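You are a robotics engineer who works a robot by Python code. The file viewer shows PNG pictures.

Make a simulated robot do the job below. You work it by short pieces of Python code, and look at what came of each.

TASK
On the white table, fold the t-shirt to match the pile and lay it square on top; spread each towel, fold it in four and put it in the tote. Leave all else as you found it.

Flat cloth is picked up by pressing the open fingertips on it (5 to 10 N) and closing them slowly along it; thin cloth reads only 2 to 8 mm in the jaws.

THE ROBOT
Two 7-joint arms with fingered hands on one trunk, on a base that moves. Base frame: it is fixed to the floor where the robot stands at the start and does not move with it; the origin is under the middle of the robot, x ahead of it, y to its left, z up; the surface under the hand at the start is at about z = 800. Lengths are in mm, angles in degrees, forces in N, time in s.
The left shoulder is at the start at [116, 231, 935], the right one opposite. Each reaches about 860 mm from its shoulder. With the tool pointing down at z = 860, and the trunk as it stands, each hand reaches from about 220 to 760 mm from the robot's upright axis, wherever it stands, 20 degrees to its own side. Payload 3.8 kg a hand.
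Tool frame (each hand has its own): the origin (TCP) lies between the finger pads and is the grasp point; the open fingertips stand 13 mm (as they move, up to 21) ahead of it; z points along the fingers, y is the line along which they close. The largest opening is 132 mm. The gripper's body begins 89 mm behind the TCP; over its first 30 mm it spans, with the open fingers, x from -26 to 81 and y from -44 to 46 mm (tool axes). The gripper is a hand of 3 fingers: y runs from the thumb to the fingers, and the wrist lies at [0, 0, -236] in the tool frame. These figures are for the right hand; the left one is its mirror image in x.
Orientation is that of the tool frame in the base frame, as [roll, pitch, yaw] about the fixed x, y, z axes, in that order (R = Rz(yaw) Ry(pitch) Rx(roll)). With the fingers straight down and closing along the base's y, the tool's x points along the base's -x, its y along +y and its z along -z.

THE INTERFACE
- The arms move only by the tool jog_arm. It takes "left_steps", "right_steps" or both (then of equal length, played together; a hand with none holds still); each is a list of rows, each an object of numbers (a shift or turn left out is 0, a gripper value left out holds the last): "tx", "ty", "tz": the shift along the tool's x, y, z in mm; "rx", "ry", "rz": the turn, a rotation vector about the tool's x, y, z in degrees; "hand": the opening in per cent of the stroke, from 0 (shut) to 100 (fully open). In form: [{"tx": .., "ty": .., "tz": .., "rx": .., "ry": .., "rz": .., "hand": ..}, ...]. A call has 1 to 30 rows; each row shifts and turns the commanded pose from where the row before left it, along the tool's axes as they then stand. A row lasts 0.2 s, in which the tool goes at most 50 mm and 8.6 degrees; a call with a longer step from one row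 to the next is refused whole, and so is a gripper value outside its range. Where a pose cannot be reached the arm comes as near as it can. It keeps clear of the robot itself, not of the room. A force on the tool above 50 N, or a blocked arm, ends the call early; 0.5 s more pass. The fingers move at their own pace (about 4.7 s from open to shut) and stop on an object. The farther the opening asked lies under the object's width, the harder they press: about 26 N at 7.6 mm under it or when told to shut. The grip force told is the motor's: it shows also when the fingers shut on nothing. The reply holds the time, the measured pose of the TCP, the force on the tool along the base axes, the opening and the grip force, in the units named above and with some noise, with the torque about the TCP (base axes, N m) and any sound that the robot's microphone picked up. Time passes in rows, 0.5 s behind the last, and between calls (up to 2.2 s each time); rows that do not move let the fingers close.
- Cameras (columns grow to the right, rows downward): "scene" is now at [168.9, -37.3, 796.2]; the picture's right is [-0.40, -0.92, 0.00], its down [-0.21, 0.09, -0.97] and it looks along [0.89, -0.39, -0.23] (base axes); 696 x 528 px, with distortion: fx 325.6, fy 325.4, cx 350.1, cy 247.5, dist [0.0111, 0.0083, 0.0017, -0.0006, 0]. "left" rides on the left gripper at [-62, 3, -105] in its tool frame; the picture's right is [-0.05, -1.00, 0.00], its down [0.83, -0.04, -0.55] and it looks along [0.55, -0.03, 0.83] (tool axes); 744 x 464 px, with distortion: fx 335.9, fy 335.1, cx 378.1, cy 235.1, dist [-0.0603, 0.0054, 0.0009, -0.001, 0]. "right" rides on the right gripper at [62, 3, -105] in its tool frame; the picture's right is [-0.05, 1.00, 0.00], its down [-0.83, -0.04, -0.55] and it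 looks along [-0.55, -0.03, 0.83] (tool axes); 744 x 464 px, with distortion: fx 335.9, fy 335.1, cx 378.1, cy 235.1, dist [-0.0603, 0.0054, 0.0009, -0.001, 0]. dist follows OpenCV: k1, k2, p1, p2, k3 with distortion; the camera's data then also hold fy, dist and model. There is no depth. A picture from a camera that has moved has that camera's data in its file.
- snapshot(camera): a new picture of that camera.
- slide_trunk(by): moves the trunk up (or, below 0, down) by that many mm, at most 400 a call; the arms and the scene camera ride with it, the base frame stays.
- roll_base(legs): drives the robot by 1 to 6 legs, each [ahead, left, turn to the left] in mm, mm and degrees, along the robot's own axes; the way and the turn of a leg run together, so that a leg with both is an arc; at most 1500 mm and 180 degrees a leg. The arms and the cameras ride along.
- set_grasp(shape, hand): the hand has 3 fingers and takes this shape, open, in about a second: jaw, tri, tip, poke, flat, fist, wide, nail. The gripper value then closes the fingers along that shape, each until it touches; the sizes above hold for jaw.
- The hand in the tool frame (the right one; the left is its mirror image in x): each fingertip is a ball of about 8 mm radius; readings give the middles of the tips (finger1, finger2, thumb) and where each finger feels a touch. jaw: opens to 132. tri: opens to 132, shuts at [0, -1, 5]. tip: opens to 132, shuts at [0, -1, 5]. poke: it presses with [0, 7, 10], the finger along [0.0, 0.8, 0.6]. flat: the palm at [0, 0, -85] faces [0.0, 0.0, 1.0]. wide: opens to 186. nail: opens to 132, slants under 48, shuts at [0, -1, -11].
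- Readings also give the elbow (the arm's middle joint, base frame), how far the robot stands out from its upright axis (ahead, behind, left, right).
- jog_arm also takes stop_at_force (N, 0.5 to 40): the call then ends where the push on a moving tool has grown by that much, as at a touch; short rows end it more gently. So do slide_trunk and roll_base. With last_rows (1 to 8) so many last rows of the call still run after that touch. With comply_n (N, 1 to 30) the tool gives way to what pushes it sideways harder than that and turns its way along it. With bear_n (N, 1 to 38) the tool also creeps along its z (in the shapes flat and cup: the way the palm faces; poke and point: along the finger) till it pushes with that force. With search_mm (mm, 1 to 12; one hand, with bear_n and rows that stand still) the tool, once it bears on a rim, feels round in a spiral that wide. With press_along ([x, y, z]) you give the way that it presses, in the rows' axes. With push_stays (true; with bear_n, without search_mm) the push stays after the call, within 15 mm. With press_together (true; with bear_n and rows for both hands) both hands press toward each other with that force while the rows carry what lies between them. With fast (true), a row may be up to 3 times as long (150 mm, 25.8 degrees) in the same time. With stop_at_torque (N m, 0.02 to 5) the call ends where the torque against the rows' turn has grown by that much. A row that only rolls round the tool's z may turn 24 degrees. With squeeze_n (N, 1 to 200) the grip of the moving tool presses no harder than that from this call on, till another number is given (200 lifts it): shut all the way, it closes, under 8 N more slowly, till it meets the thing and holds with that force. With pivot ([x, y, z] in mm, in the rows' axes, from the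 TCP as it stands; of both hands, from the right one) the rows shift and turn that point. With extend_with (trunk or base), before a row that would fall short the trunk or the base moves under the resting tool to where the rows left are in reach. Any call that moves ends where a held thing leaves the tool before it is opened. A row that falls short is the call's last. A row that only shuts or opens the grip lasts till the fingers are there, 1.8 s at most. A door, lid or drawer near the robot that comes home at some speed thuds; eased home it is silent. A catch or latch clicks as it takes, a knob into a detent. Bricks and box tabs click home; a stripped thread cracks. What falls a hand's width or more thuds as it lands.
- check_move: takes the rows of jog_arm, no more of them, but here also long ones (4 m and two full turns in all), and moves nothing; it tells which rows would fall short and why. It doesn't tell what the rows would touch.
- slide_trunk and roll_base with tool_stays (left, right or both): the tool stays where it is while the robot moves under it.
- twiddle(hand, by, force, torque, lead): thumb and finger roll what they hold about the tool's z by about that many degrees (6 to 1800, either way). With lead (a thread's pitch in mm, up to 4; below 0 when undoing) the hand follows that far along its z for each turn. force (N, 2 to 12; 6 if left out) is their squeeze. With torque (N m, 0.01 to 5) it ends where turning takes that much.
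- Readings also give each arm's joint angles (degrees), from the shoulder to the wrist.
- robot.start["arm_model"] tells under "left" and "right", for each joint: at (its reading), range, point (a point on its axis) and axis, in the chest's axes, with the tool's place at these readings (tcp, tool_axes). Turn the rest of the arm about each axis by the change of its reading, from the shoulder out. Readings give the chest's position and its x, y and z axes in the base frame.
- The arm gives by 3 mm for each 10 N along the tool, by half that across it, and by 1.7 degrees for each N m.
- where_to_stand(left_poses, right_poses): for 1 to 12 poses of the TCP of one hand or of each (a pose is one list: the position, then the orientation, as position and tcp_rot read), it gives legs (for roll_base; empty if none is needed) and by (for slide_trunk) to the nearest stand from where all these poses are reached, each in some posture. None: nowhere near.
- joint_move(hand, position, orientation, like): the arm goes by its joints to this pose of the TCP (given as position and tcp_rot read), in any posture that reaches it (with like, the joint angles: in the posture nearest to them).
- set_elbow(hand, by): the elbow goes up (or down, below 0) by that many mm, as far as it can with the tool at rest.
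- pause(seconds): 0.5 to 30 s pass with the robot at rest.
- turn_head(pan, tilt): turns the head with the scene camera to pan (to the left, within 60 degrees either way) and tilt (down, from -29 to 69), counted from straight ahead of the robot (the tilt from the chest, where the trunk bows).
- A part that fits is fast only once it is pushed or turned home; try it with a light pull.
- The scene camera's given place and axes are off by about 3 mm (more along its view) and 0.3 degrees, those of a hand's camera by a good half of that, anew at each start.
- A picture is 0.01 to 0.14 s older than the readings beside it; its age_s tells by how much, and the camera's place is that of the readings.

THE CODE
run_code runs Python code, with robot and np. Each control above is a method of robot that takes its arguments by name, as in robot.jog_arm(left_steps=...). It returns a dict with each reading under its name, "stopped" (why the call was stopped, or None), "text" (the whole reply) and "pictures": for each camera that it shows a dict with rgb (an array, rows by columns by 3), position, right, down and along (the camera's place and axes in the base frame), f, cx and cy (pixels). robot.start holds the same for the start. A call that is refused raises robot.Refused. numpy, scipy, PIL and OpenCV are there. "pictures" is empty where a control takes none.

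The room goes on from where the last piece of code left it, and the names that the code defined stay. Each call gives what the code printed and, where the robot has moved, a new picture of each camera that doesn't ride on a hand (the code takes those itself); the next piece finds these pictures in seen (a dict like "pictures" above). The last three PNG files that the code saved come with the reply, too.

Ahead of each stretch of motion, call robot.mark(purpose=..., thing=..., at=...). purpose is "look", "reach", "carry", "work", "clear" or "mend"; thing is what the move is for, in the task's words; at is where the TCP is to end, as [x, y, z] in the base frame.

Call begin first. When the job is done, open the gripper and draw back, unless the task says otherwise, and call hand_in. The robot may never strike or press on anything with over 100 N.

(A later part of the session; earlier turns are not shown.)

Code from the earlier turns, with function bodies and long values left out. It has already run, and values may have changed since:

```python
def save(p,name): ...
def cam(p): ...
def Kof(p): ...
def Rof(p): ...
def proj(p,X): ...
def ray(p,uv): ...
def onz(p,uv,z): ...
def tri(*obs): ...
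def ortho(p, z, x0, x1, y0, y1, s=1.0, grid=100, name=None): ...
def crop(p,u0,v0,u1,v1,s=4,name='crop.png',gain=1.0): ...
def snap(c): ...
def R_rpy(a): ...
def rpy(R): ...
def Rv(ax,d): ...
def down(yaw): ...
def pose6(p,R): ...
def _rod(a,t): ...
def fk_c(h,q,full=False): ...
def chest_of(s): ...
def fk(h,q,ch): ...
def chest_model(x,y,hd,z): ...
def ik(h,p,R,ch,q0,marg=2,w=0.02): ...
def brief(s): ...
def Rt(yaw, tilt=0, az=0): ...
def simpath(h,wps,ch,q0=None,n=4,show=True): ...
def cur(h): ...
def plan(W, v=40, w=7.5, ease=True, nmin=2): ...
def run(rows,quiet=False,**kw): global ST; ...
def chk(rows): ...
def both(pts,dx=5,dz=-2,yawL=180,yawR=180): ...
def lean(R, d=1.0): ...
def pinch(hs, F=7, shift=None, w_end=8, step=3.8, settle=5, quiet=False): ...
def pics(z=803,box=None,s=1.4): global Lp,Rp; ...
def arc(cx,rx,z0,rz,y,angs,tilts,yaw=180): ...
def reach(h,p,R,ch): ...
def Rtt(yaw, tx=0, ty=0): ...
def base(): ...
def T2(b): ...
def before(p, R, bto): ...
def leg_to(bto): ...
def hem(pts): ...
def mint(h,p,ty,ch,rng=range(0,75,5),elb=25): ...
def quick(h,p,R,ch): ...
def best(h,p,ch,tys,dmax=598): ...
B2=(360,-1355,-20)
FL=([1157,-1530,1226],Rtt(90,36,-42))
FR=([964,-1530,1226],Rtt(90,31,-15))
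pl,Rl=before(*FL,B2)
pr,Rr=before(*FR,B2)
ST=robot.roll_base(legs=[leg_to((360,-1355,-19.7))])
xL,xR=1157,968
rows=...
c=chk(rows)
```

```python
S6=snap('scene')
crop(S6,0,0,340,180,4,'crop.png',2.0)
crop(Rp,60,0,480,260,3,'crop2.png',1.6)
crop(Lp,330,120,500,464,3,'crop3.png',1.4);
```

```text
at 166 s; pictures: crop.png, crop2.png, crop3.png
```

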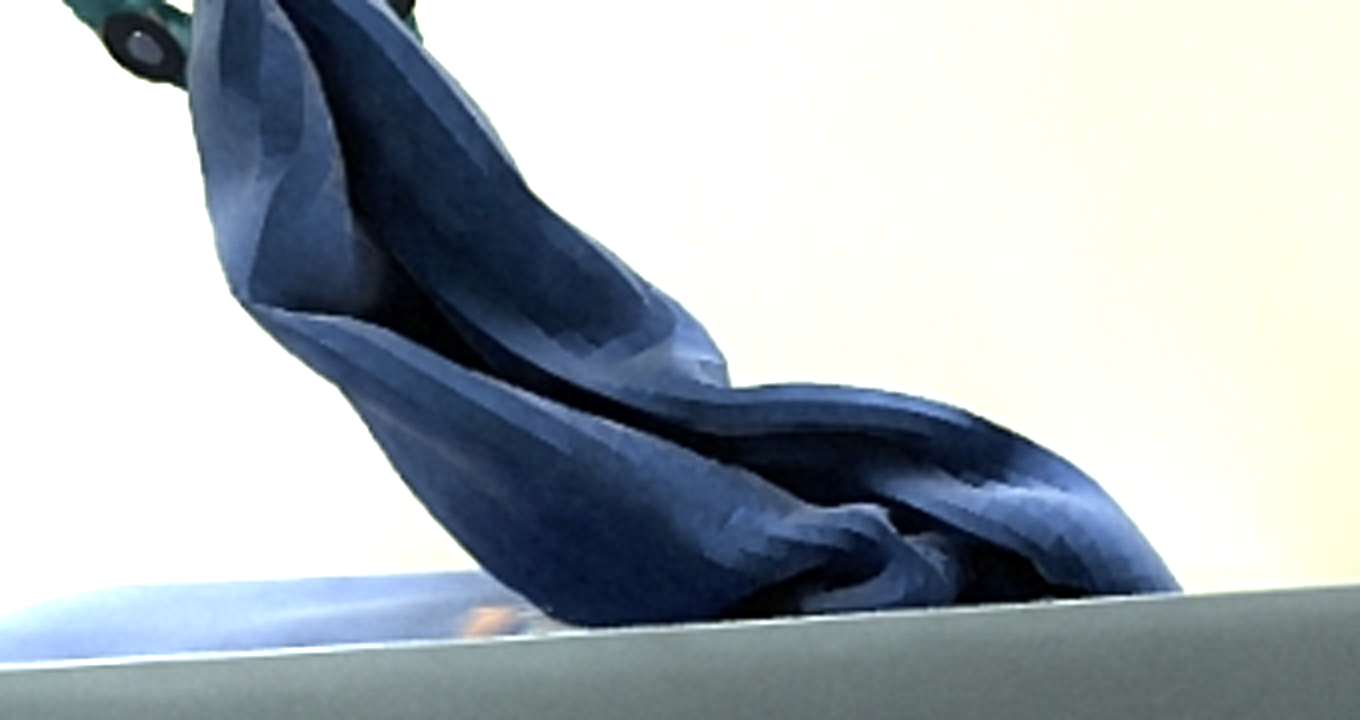

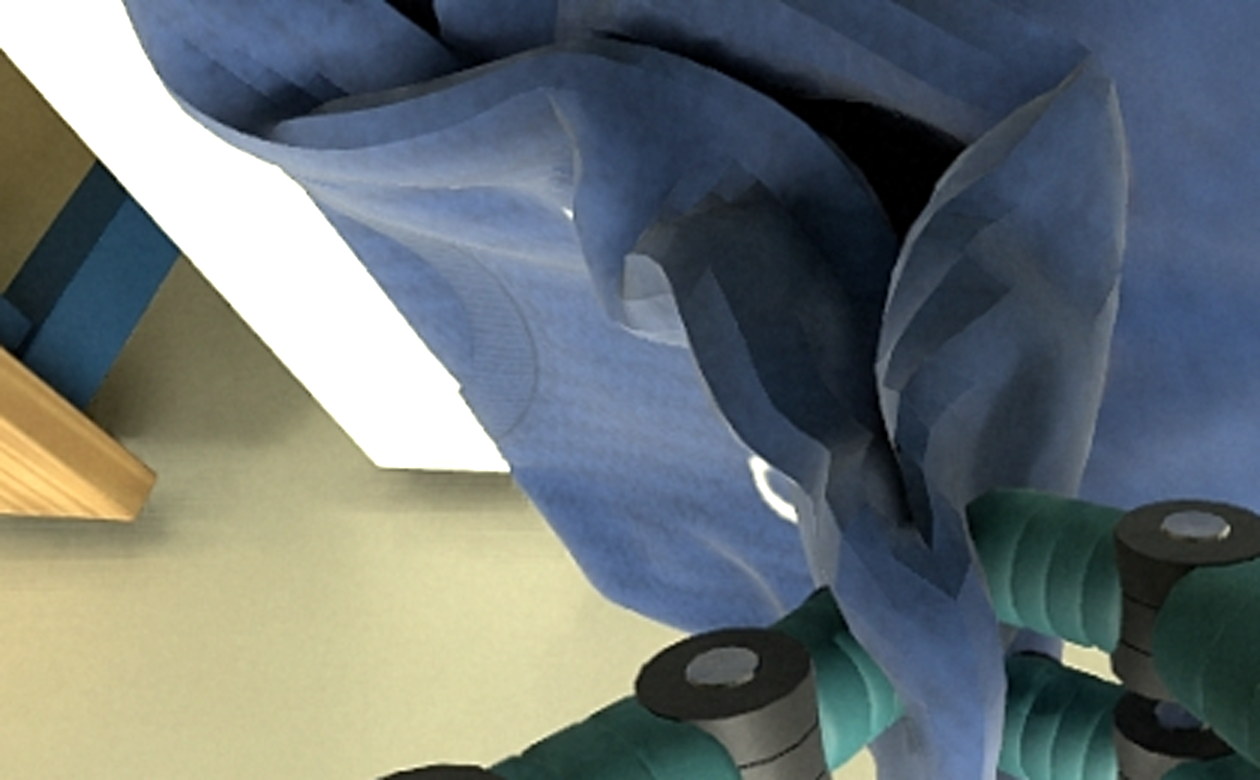

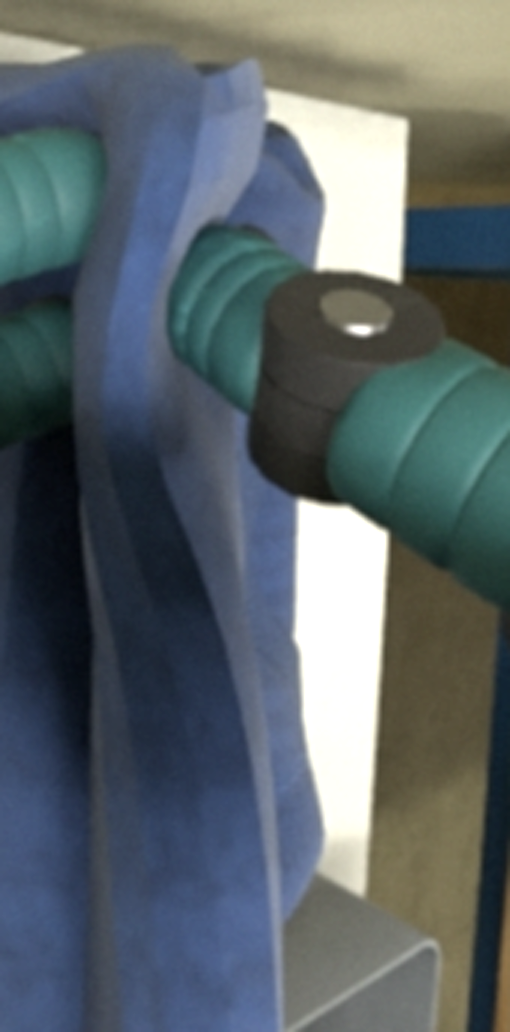

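```python
b=base()
ST=robot.roll_base(legs=[leg_to((360,-1170,b[2]))],tool_stays='both');brief(ST)
rows=plan({'left':[([xL,-1270,1000],Rtt(90,24,-35)),([xL,-1215,950],Rtt(90,18,-32))],
           'right':[([xR,-1270,1000],Rtt(90,20,-15)),([xR,-1215,950],Rtt(90,20,-18))]},v=18)
c=chk(rows)
if 'every row' in c['text']: run(rows)
pics(890,(850,1300,-1650,-1100),s=2)
```

```text
t=173.0 stopped=None base=[361.8, -1170.8, -19.7] chest=[400.8, -1185.8, 1072.3] bow=27.0
 left: p=[1158.1, -1344.6, 1022.5] rot=[-137.9, 23.3, -160.4] F=[-1.3, -0.6, -0.4] w=12.3 gf=26.4 q=[121.2, 48.3, -76.5, 54.9, -88.7, 50.8, -24.1]
 right: p=[968.9, -1345.4, 1022.1] rot=[-170.4, 31.5, -175.1] F=[1.4, 0.0, 0.1] w=11.8 gf=26.6 q=[135.4, 38.1, -82.7, 81.8, 80.9, -78.7, -36.3]

10 rows: every row is in reach
left fingertips at the last pose, as now bent (base frame): [[1169.0, -1206.0, 946.0], [1146.0, -1210.0, 939.0], [1157.0, -1223.0, 954.0]]
right fingertips at the last pose, as now bent (base frame): [[958.0, -1207.0, 940.0], [981.0, -1204.0, 947.0], [968.0, -1224.0, 952.0]]
t=176.0 stopped=None base=[361.8, -1170.7, -19.7] chest=[400.7, -1185.5, 1072.5] bow=27.0
 left: p=[1157.4, -1215.0, 949.7] rot=[-146.6, 14.9, -170.2] F=[-0.7, -1.1, -0.4] w=12.3 gf=26.2 q=[111.2, 59.6, -71.0, 55.2, -75.0, 61.4, -46.8]
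 right: p=[967.7, -1214.8, 950.1] rot=[-160.8, 18.9, -173.7] F=[0.9, -0.3, -0.7] w=11.8 gf=26.0 q=[137.3, 4.2, -87.5, 45.8, 85.8, -88.6, -42.5]
left joints allow a turn about the tool's z of: [120.0, -220.0] | right joints allow a turn about the tool's z of: [210.0, -130.0]
at 177 s; pictures: scene, hands.png, oL.png, oR.png
```

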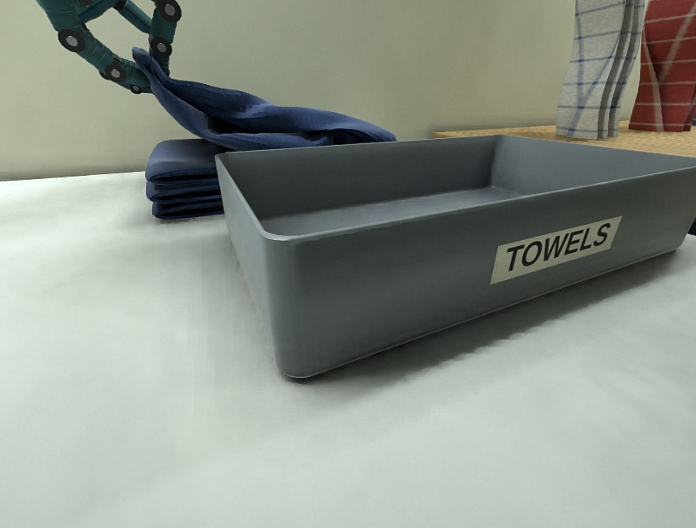

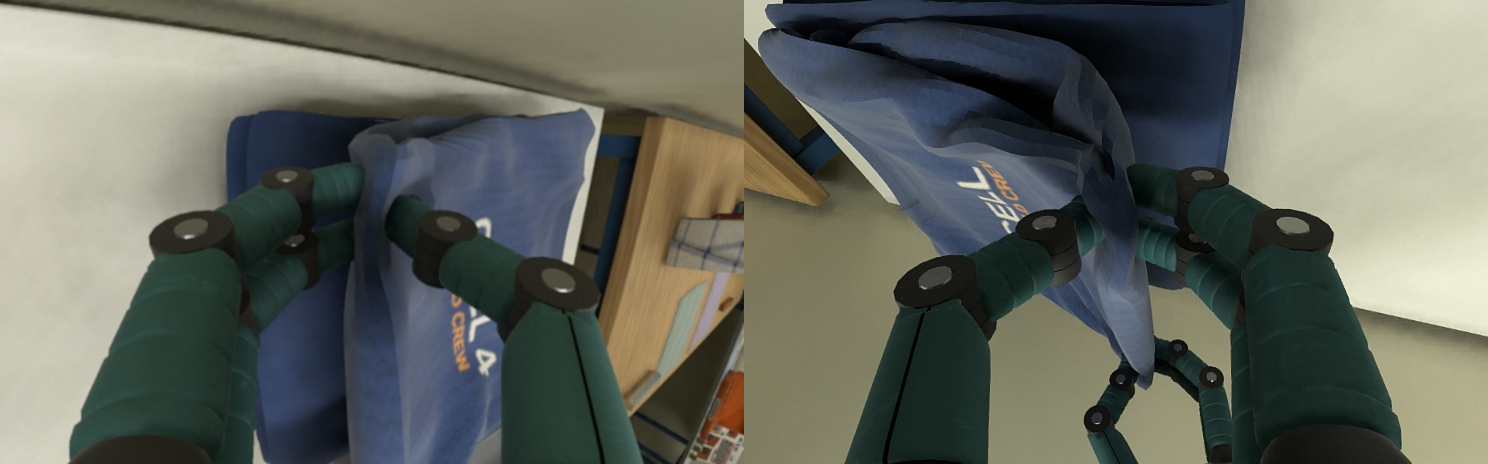

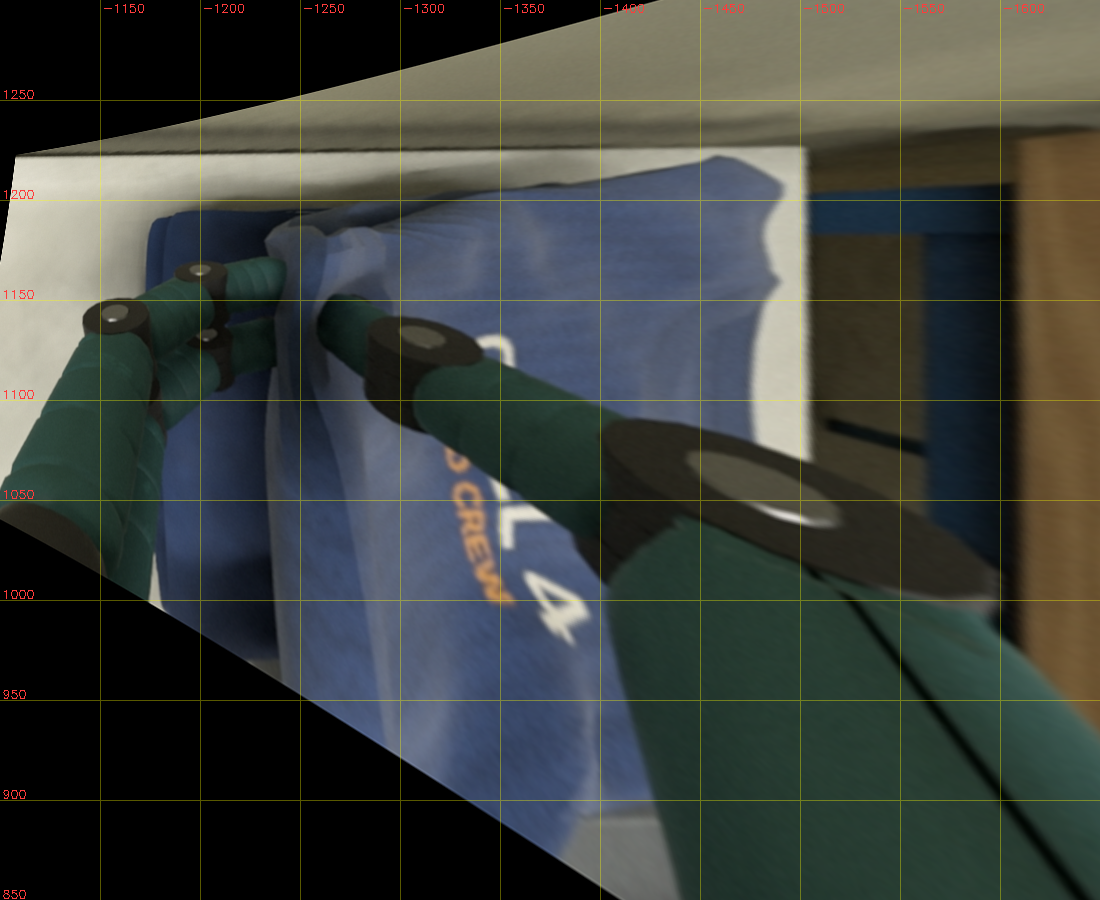

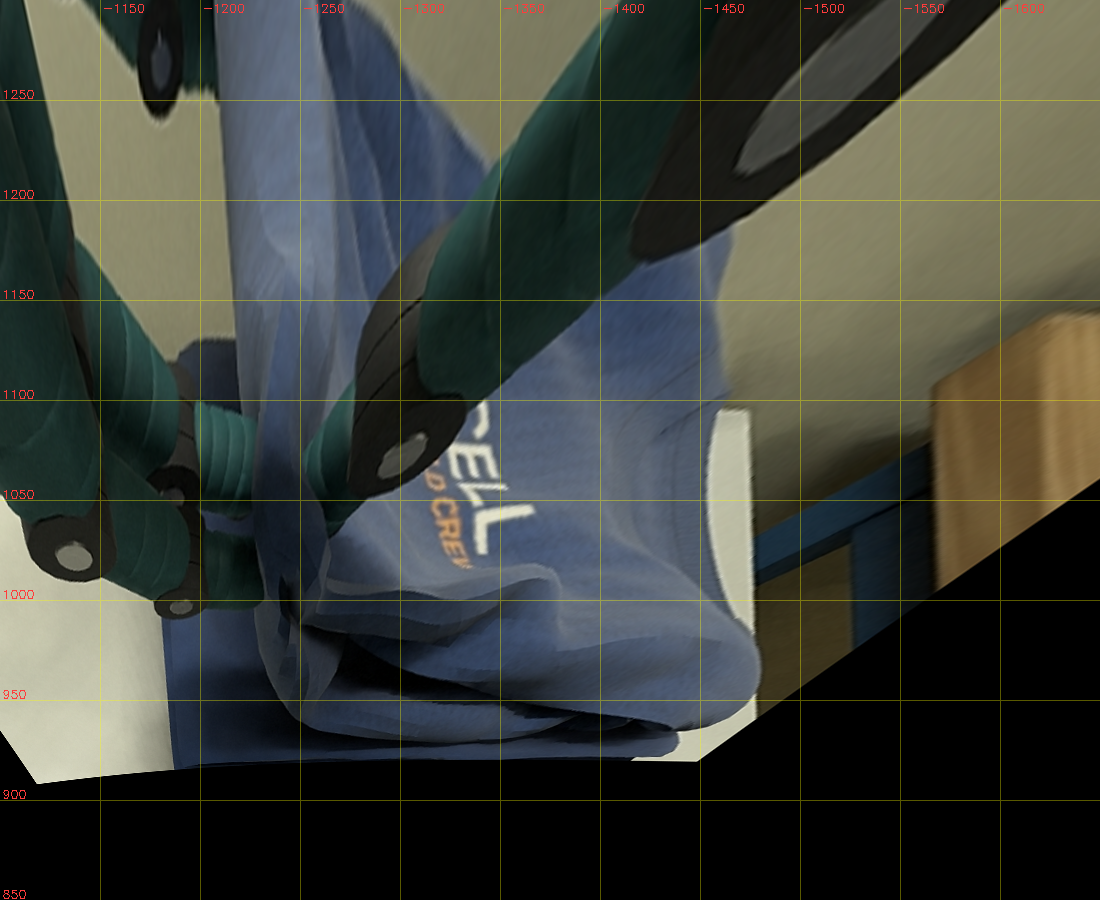

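```python
rows=plan({'left':[([1158,-1200,918],Rtt(90,15,-30)),([1158,-1198,896],Rtt(90,14,-28))],
           'right':[([966,-1200,918],Rtt(90,18,-18)),([966,-1198,896],Rtt(90,18,-18))]},v=12)
c=chk(rows)
if 'every row' in c['text']: run(rows,stop_at_force=6)
pics(880,(850,1300,-1650,-1100),s=2)
```

```text
6 rows: every row is in reach
left fingertips at the last pose, as now bent (base frame): [[1170.0, -1189.0, 892.0], [1147.0, -1192.0, 887.0], [1158.0, -1206.0, 900.0]]
right fingertips at the last pose, as now bent (base frame): [[956.0, -1191.0, 887.0], [979.0, -1188.0, 892.0], [967.0, -1207.0, 897.0]]
t=180.9 stopped=None base=[361.8, -1170.7, -19.7] chest=[400.6, -1185.5, 1072.5] bow=27.0
 left: p=[1157.6, -1197.7, 896.8] rot=[-151.3, 12.8, -173.5] F=[-0.6, -1.0, -0.1] w=12.2 gf=25.9 q=[108.0, 56.9, -71.7, 50.0, -74.5, 63.5, -53.0]
 right: p=[966.1, -1198.3, 895.8] rot=[-161.2, 17.3, -174.3] F=[0.7, 0.1, -0.3] w=11.8 gf=26.1 q=[132.7, -1.4, -88.2, 40.5, 83.6, -86.6, -42.2]
left joints allow a turn about the tool's z of: [120.0, -230.0] | right joints allow a turn about the tool's z of: [210.0, -130.0]
at 182 s; pictures: scene, hands.png, oL.png, oR.png
```

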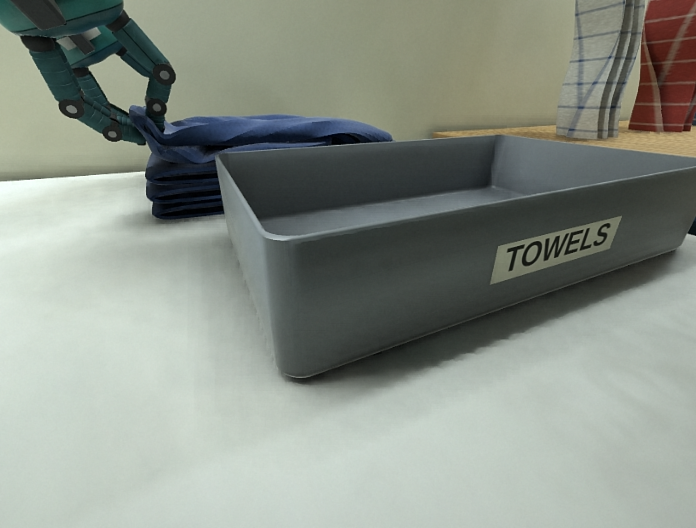

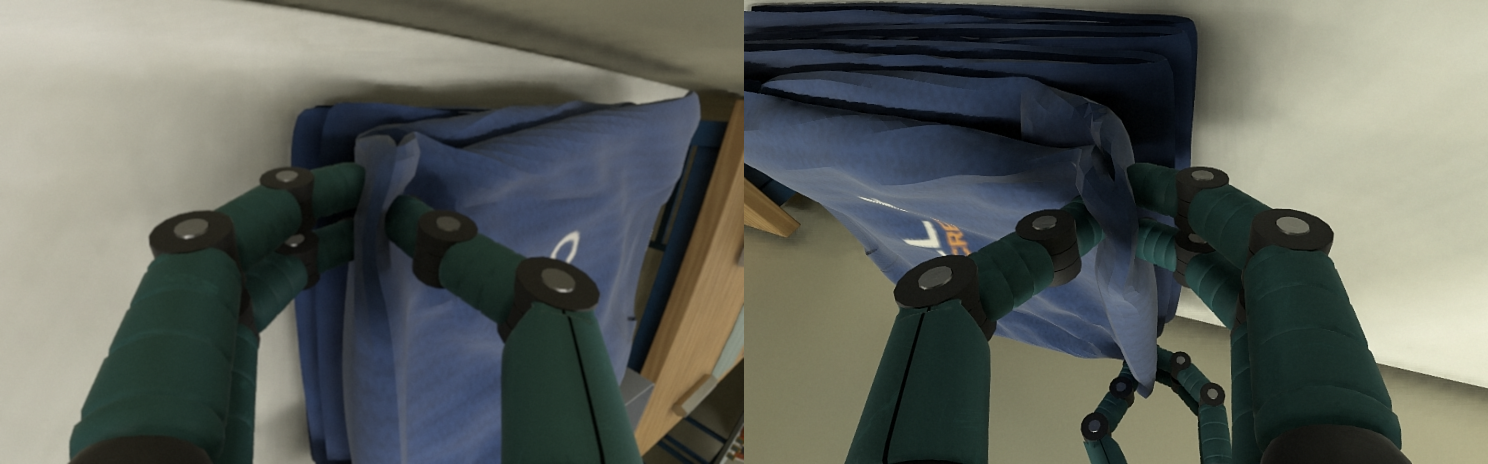

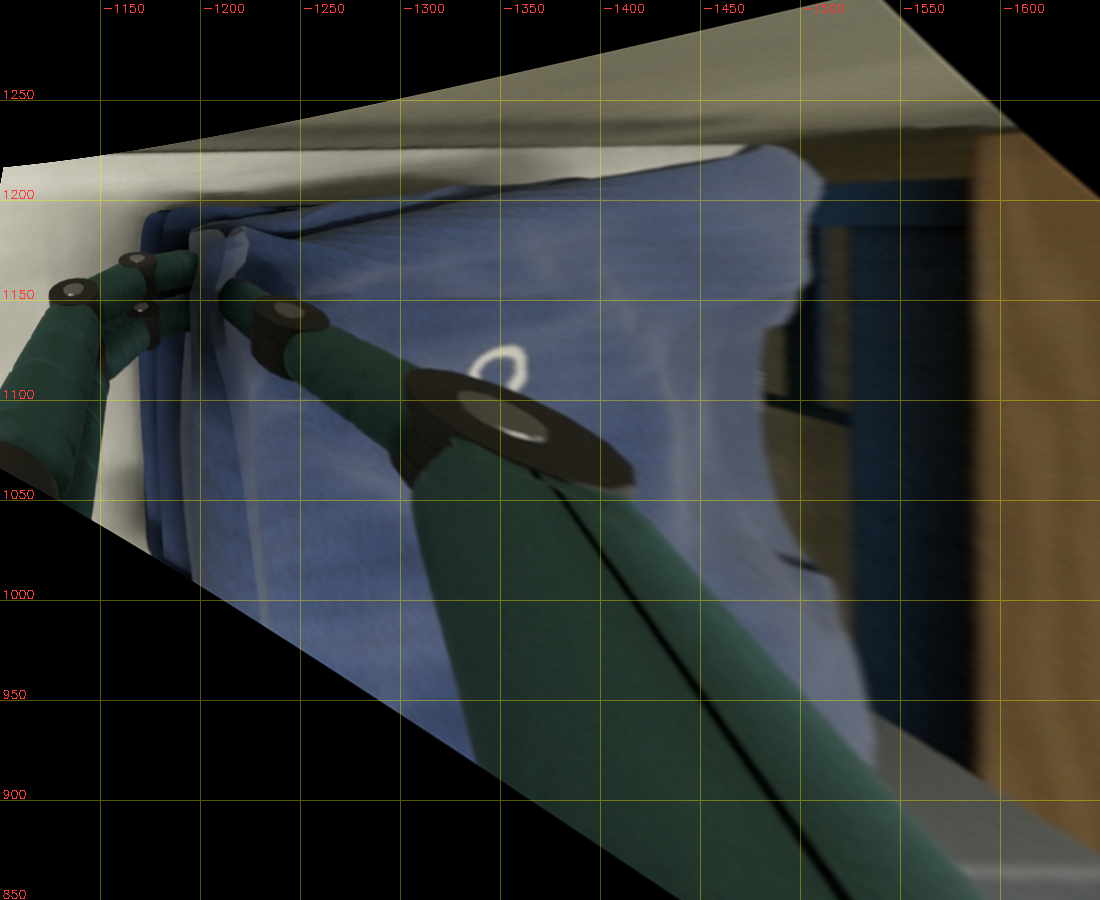

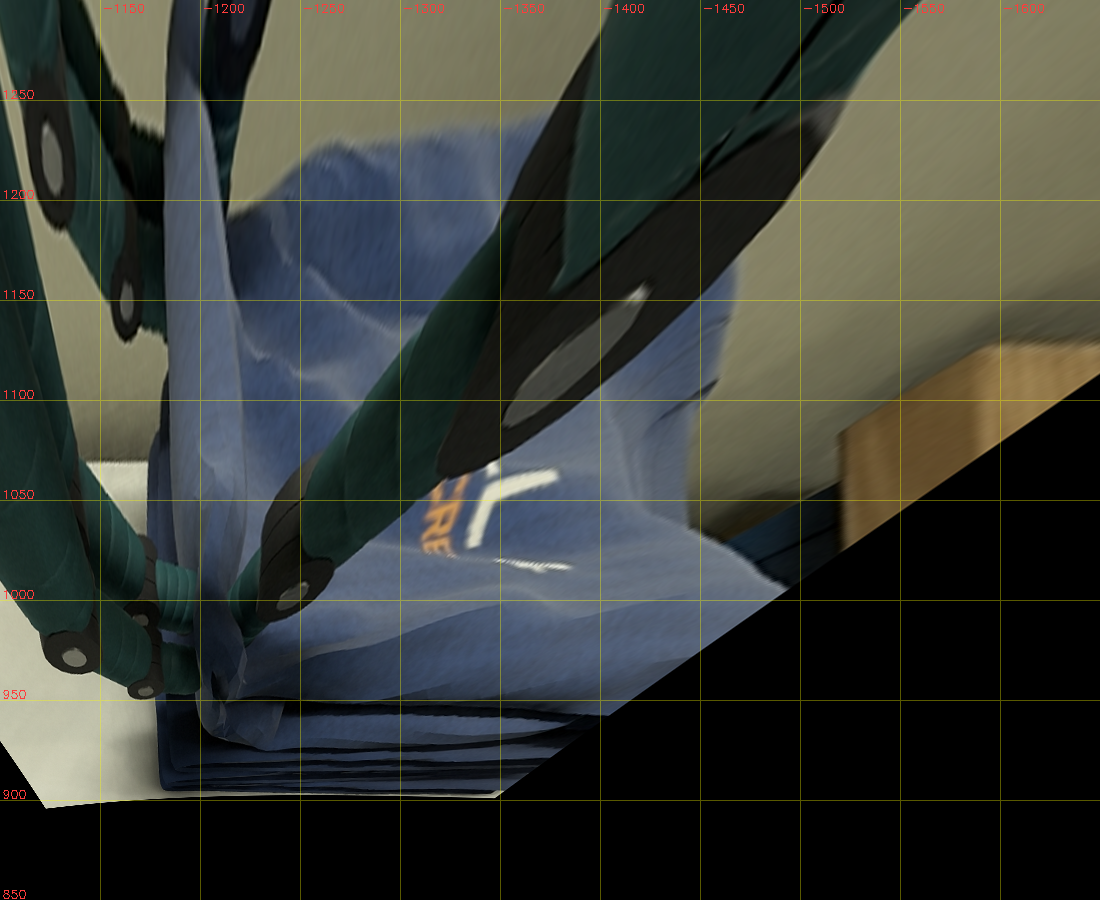

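```python
robot.mark(purpose="clear", thing="t-shirt", at=[930,-1200,1080])
op=[{'hand':30.,'tz':-2},{'tz':-1},{},{}]
run({'left':op,'right':op},quiet=True)
rows=plan({'left':[([1156,-1165,898],Rtt(90,15,-22)),([1150,-1145,915],Rtt(90,17,-20)),([1100,-1150,1000],Rtt(90,17,-15))],
           'right':[([964,-1165,897],Rtt(90,20,-14)),([958,-1145,914],Rtt(90,20,-12)),([910,-1170,1000],Rtt(90,15,-8))]},v=20)
c=chk(rows)
if 'every row' in c['text']: run(rows)
pics(885,(850,1300,-1650,-1100),s=2)
```

```text
10 rows: every row is in reach
left fingertips at the last pose, as now bent (base frame): [[1113.0, -1124.0, 992.0], [1090.0, -1126.0, 985.0], [1101.0, -1181.0, 1004.0]]
right fingertips at the last pose, as now bent (base frame): [[900.0, -1144.0, 988.0], [923.0, -1143.0, 993.0], [911.0, -1201.0, 1000.0]]
t=185.7 stopped=None base=[361.8, -1170.7, -19.7] chest=[400.8, -1185.7, 1071.8] bow=27.0
 left: p=[1099.7, -1150.8, 999.7] rot=[-164.3, 16.2, -175.3] F=[-0.3, -0.9, -0.1] w=40.2 gf=0.0 q=[121.6, 69.1, -77.5, 71.6, -82.0, 77.5, -37.2]
 right: p=[910.0, -1171.0, 999.7] rot=[-171.6, 14.8, -177.6] F=[0.7, 0.2, -0.2] w=39.7 gf=0.0 q=[140.7, 9.2, -78.1, 55.7, 93.0, -93.4, -34.4]
left joints allow a turn about the tool's z of: [130.0, -210.0] | right joints allow a turn about the tool's z of: [210.0, -130.0]
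at 186 s; pictures: scene, hands.png, oL.png, oR.png
```

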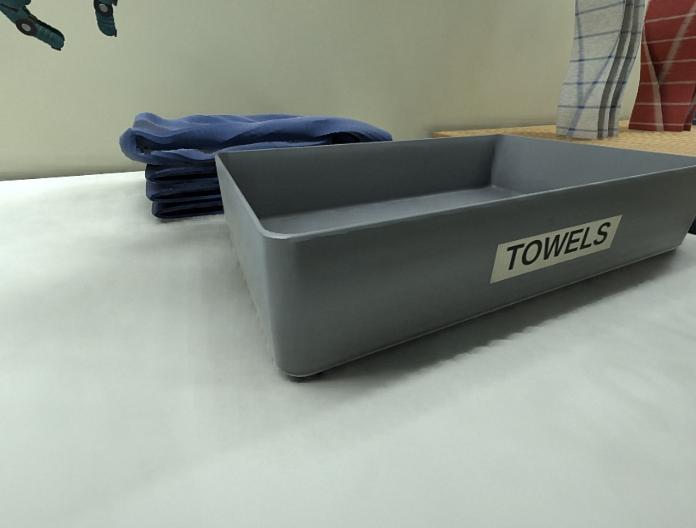

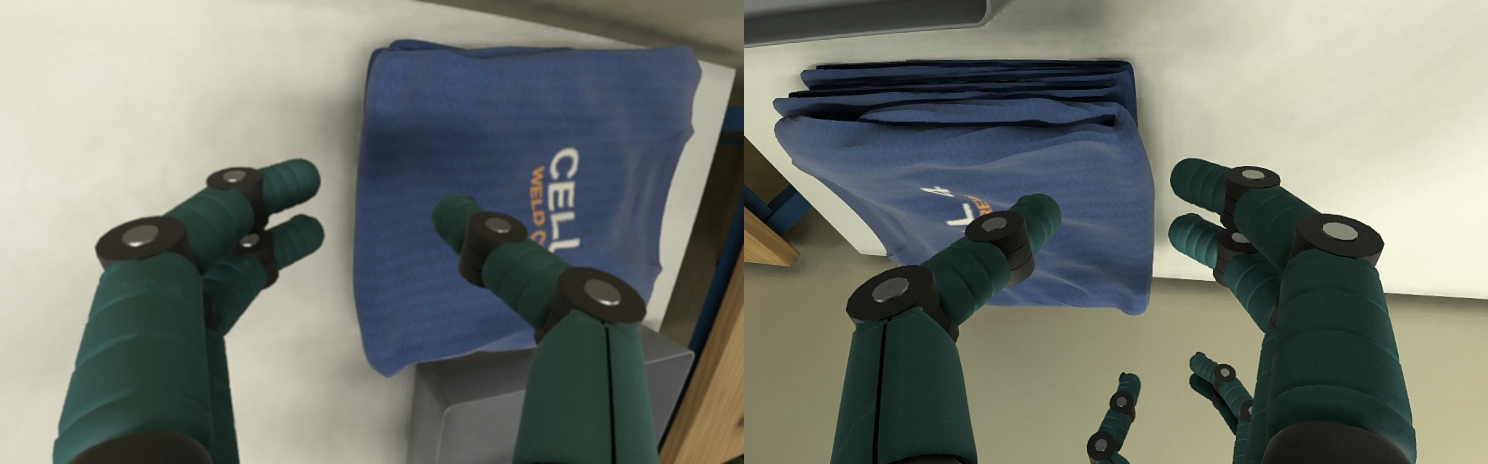

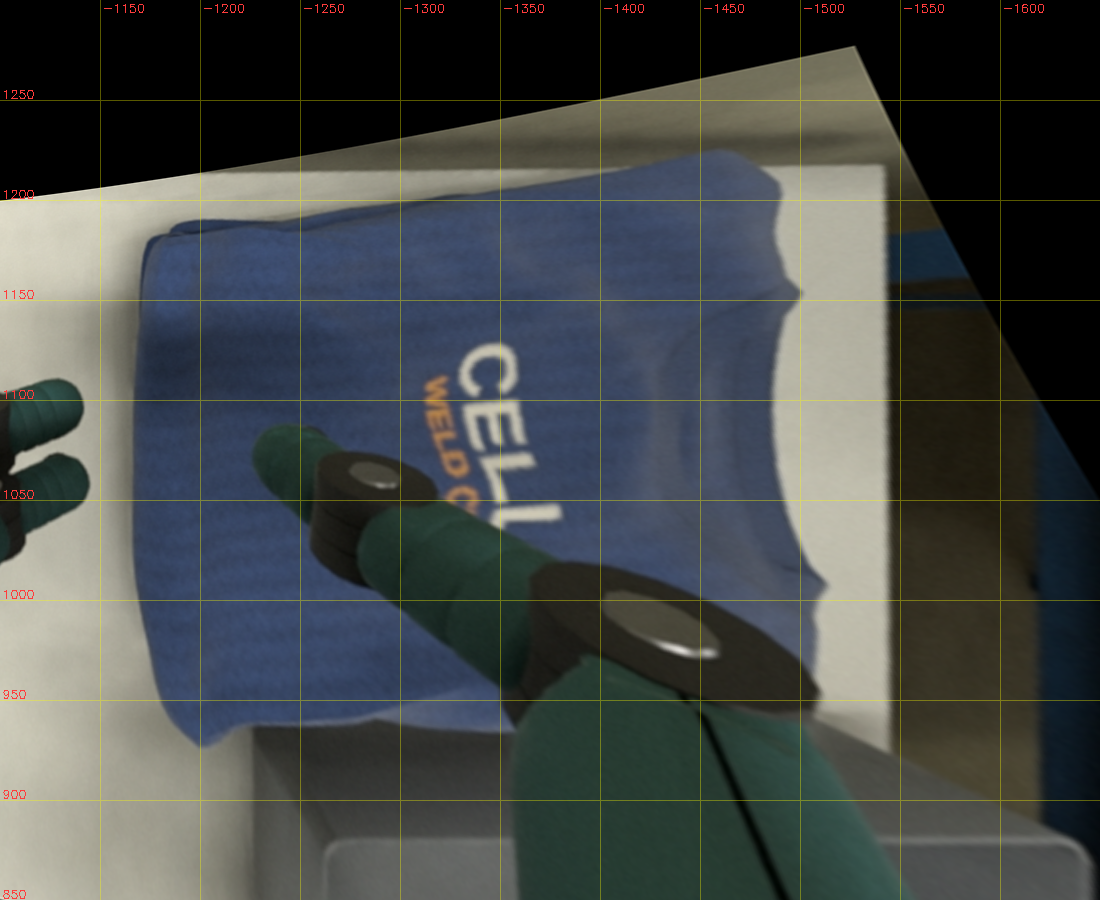

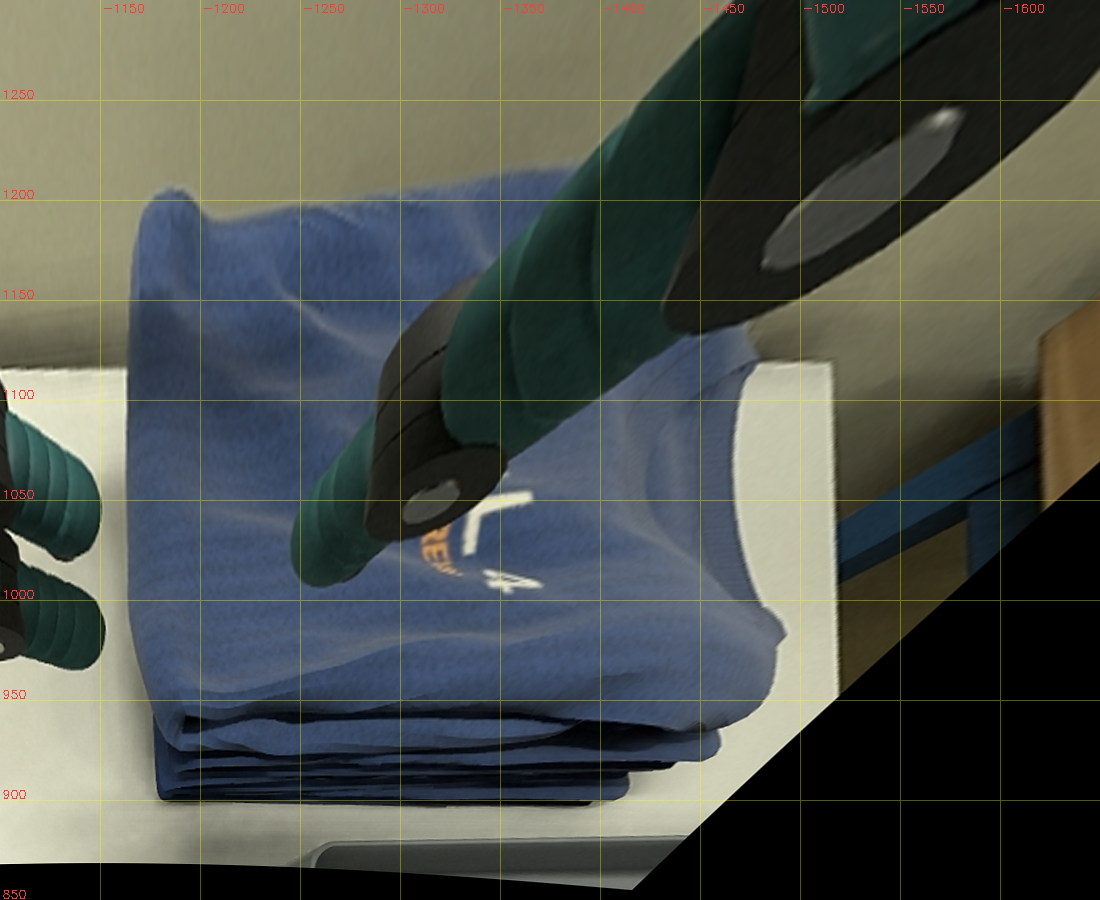

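```python
S6=snap('scene');Lp=snap('left');Rp=snap('right')
print(base(),ST['left_position'],ST['right_position'])
print('collar tip far',tri((Lp,(693,130)),(Rp,(146,256))))
print('collar tip near',tri((Lp,(662,270)),(Rp,(49,160))))
print('fold corner far',tri((Lp,(380,51)),(Rp,(395,312))))
print('fold corner near',tri((Lp,(388,376)),(Rp,(378,104))))
crop(Rp,10,40,430,330,3,'crop2.png',1.6)
crop(Lp,330,20,744,400,3,'crop3.png',1.4)
crop(S6,100,90,420,230,4,'crop.png',1.8);
```

```text
[  361.8 -1170.7   -19.7] [1099.7, -1150.8, 999.7] [910.0, -1171.0, 999.7]
collar tip far (array([ 1156.3, -1517.3,   866. ]), [8.45134851116192, 5.920922900754527])
collar tip near (array([  999.1, -1534.9,   865.1]), [7.210863020551067, 7.861281586334348])
fold corner far (array([ 1178.2, -1176.4,   894.4]), [0.025512368141900575, 0.0215477348063973])
fold corner near (array([  927.9, -1193.4,   885.1]), [8.506492143916672, 11.511834981480156])
at 186 s; pictures: crop2.png, crop3.png, crop.png
```

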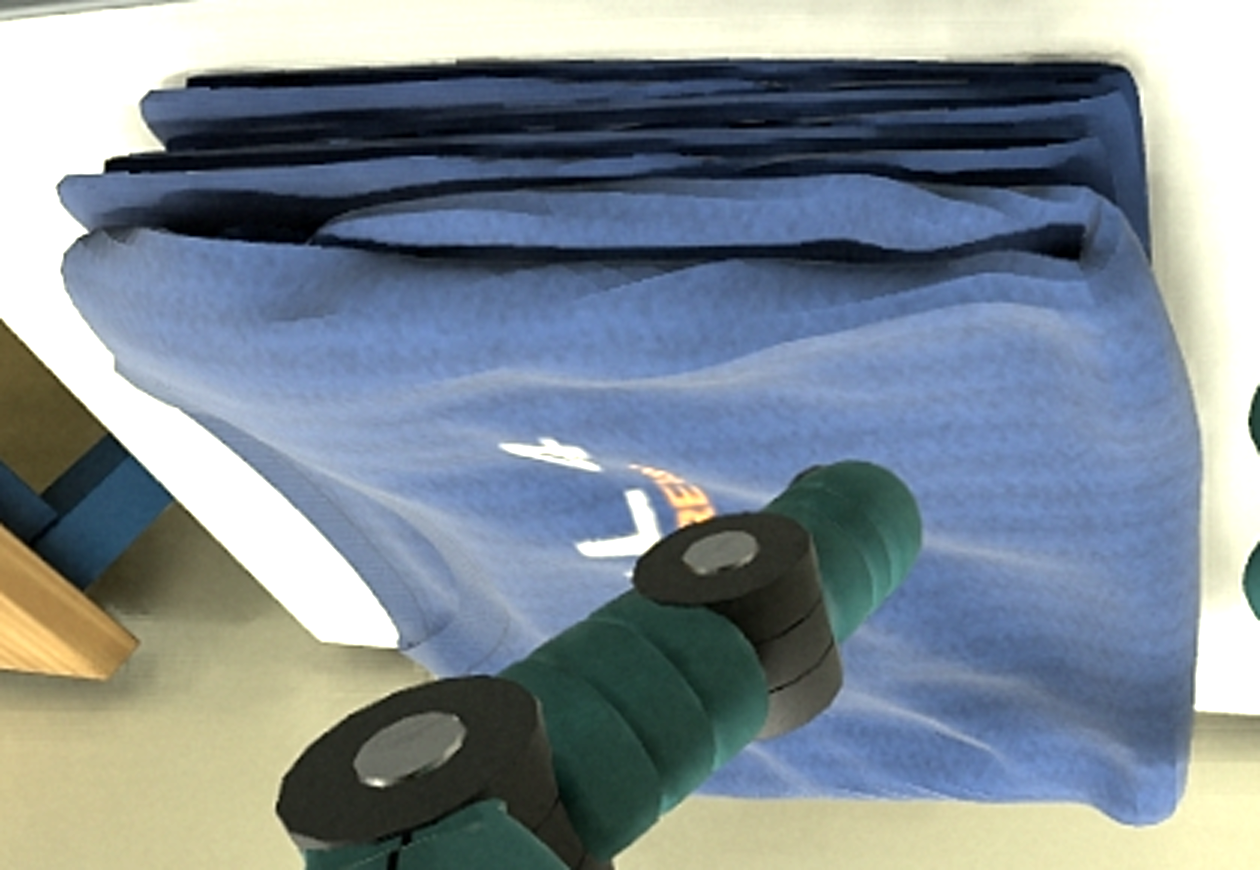

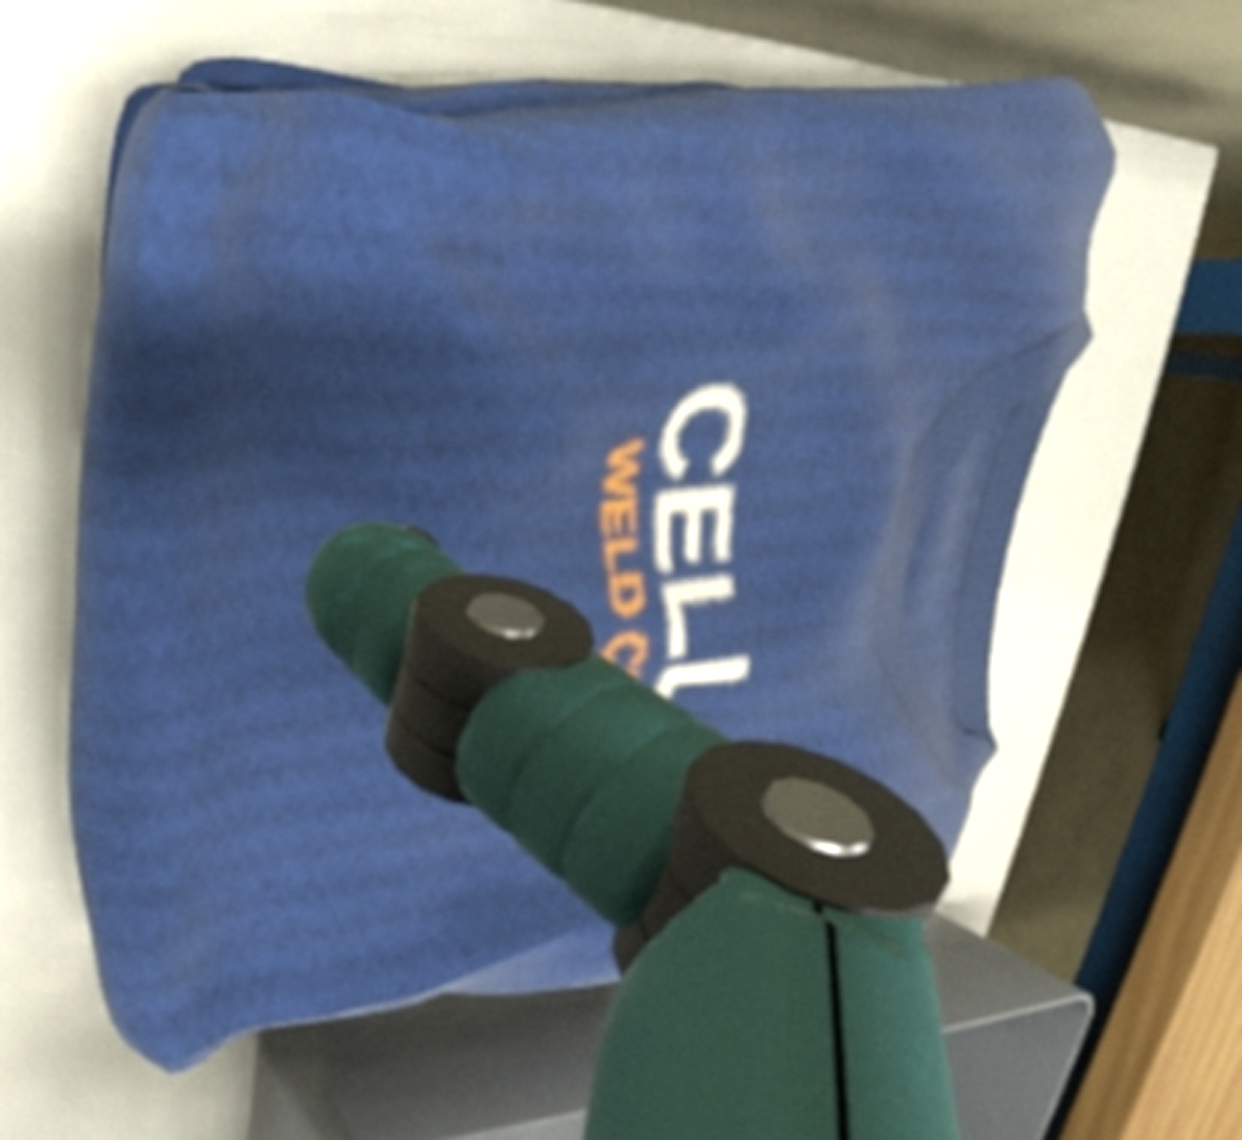

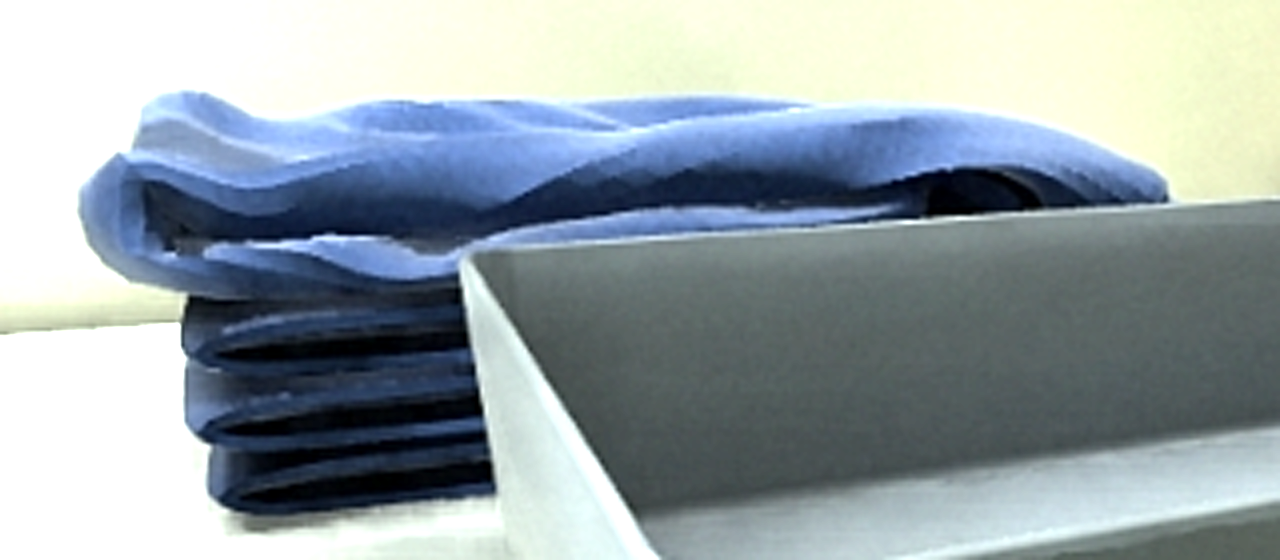

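```python
robot.mark(purpose="reach", thing="striped towel", at=[645,-315,820])
B=(165,-190,0)
pl,Rl=before([645,-60,1040],Rt(180),B);pr,Rr=before([645,-315,1040],Rt(180),B)
rows=plan({'left':[(pl,Rl,32)],'right':[(pr,Rr,32)]})
c=chk(rows)
if 'every row' in c['text']:
    run(rows)
    pics(880,(850,1300,-1650,-1100),s=2);PileL,PileR=Lp,Rp
    ST=robot.roll_base(legs=[leg_to(B)]);brief(ST)
    pics(804,(430,1150,-450,330),s=1.4)
```

```text
11 rows: every row is in reach
left fingertips at the last pose, as now bent (base frame): [[835.0, -1189.0, 1036.0], [827.0, -1212.0, 1036.0], [885.0, -1220.0, 1037.0]]
right fingertips at the last pose, as now bent (base frame): [[741.0, -1451.0, 1034.0], [749.0, -1429.0, 1033.0], [799.0, -1459.0, 1035.0]]
t=188.5 stopped=None base=[361.8, -1170.7, -19.7] chest=[400.7, -1185.5, 1072.3] bow=27.0
 left: p=[857.3, -1209.4, 1040.5] rot=[-180.0, 0.0, -109.9] F=[-0.1, -0.5, 0.1] w=41.8 gf=0.1 q=[137.1, 64.5, -80.6, 99.0, -64.1, 97.8, 65.7]
 right: p=[770.9, -1449.7, 1039.5] rot=[179.9, 0.1, -109.8] F=[0.2, 0.9, 0.2] w=41.4 gf=0.0 q=[128.7, 62.0, -68.4, 98.7, 111.5, -103.9, -110.4]
left joints allow a turn about the tool's z of: [240.0, -110.0] | right joints allow a turn about the tool's z of: [300.0, -60.0]
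t=197.1 stopped=None base=[157.8, -190.5, 1.1] chest=[198.7, -190.3, 1072.2] bow=27.0
 left: p=[634.9, -52.2, 1040.2] rot=[-180.0, 0.0, -89.3] F=[0.0, -0.7, 0.1] w=41.8 gf=0.1 q=[137.0, 64.5, -80.6, 98.9, -64.2, 97.7, 65.6]
 right: p=[638.5, -306.5, 1039.1] rot=[179.9, 0.2, -89.1] F=[0.4, 0.8, 0.0] w=41.4 gf=0.0 q=[128.7, 62.0, -68.4, 98.7, 111.5, -103.9, -110.4]
at 197 s; pictures: scene, hands.png, oL.png, oR.png
```

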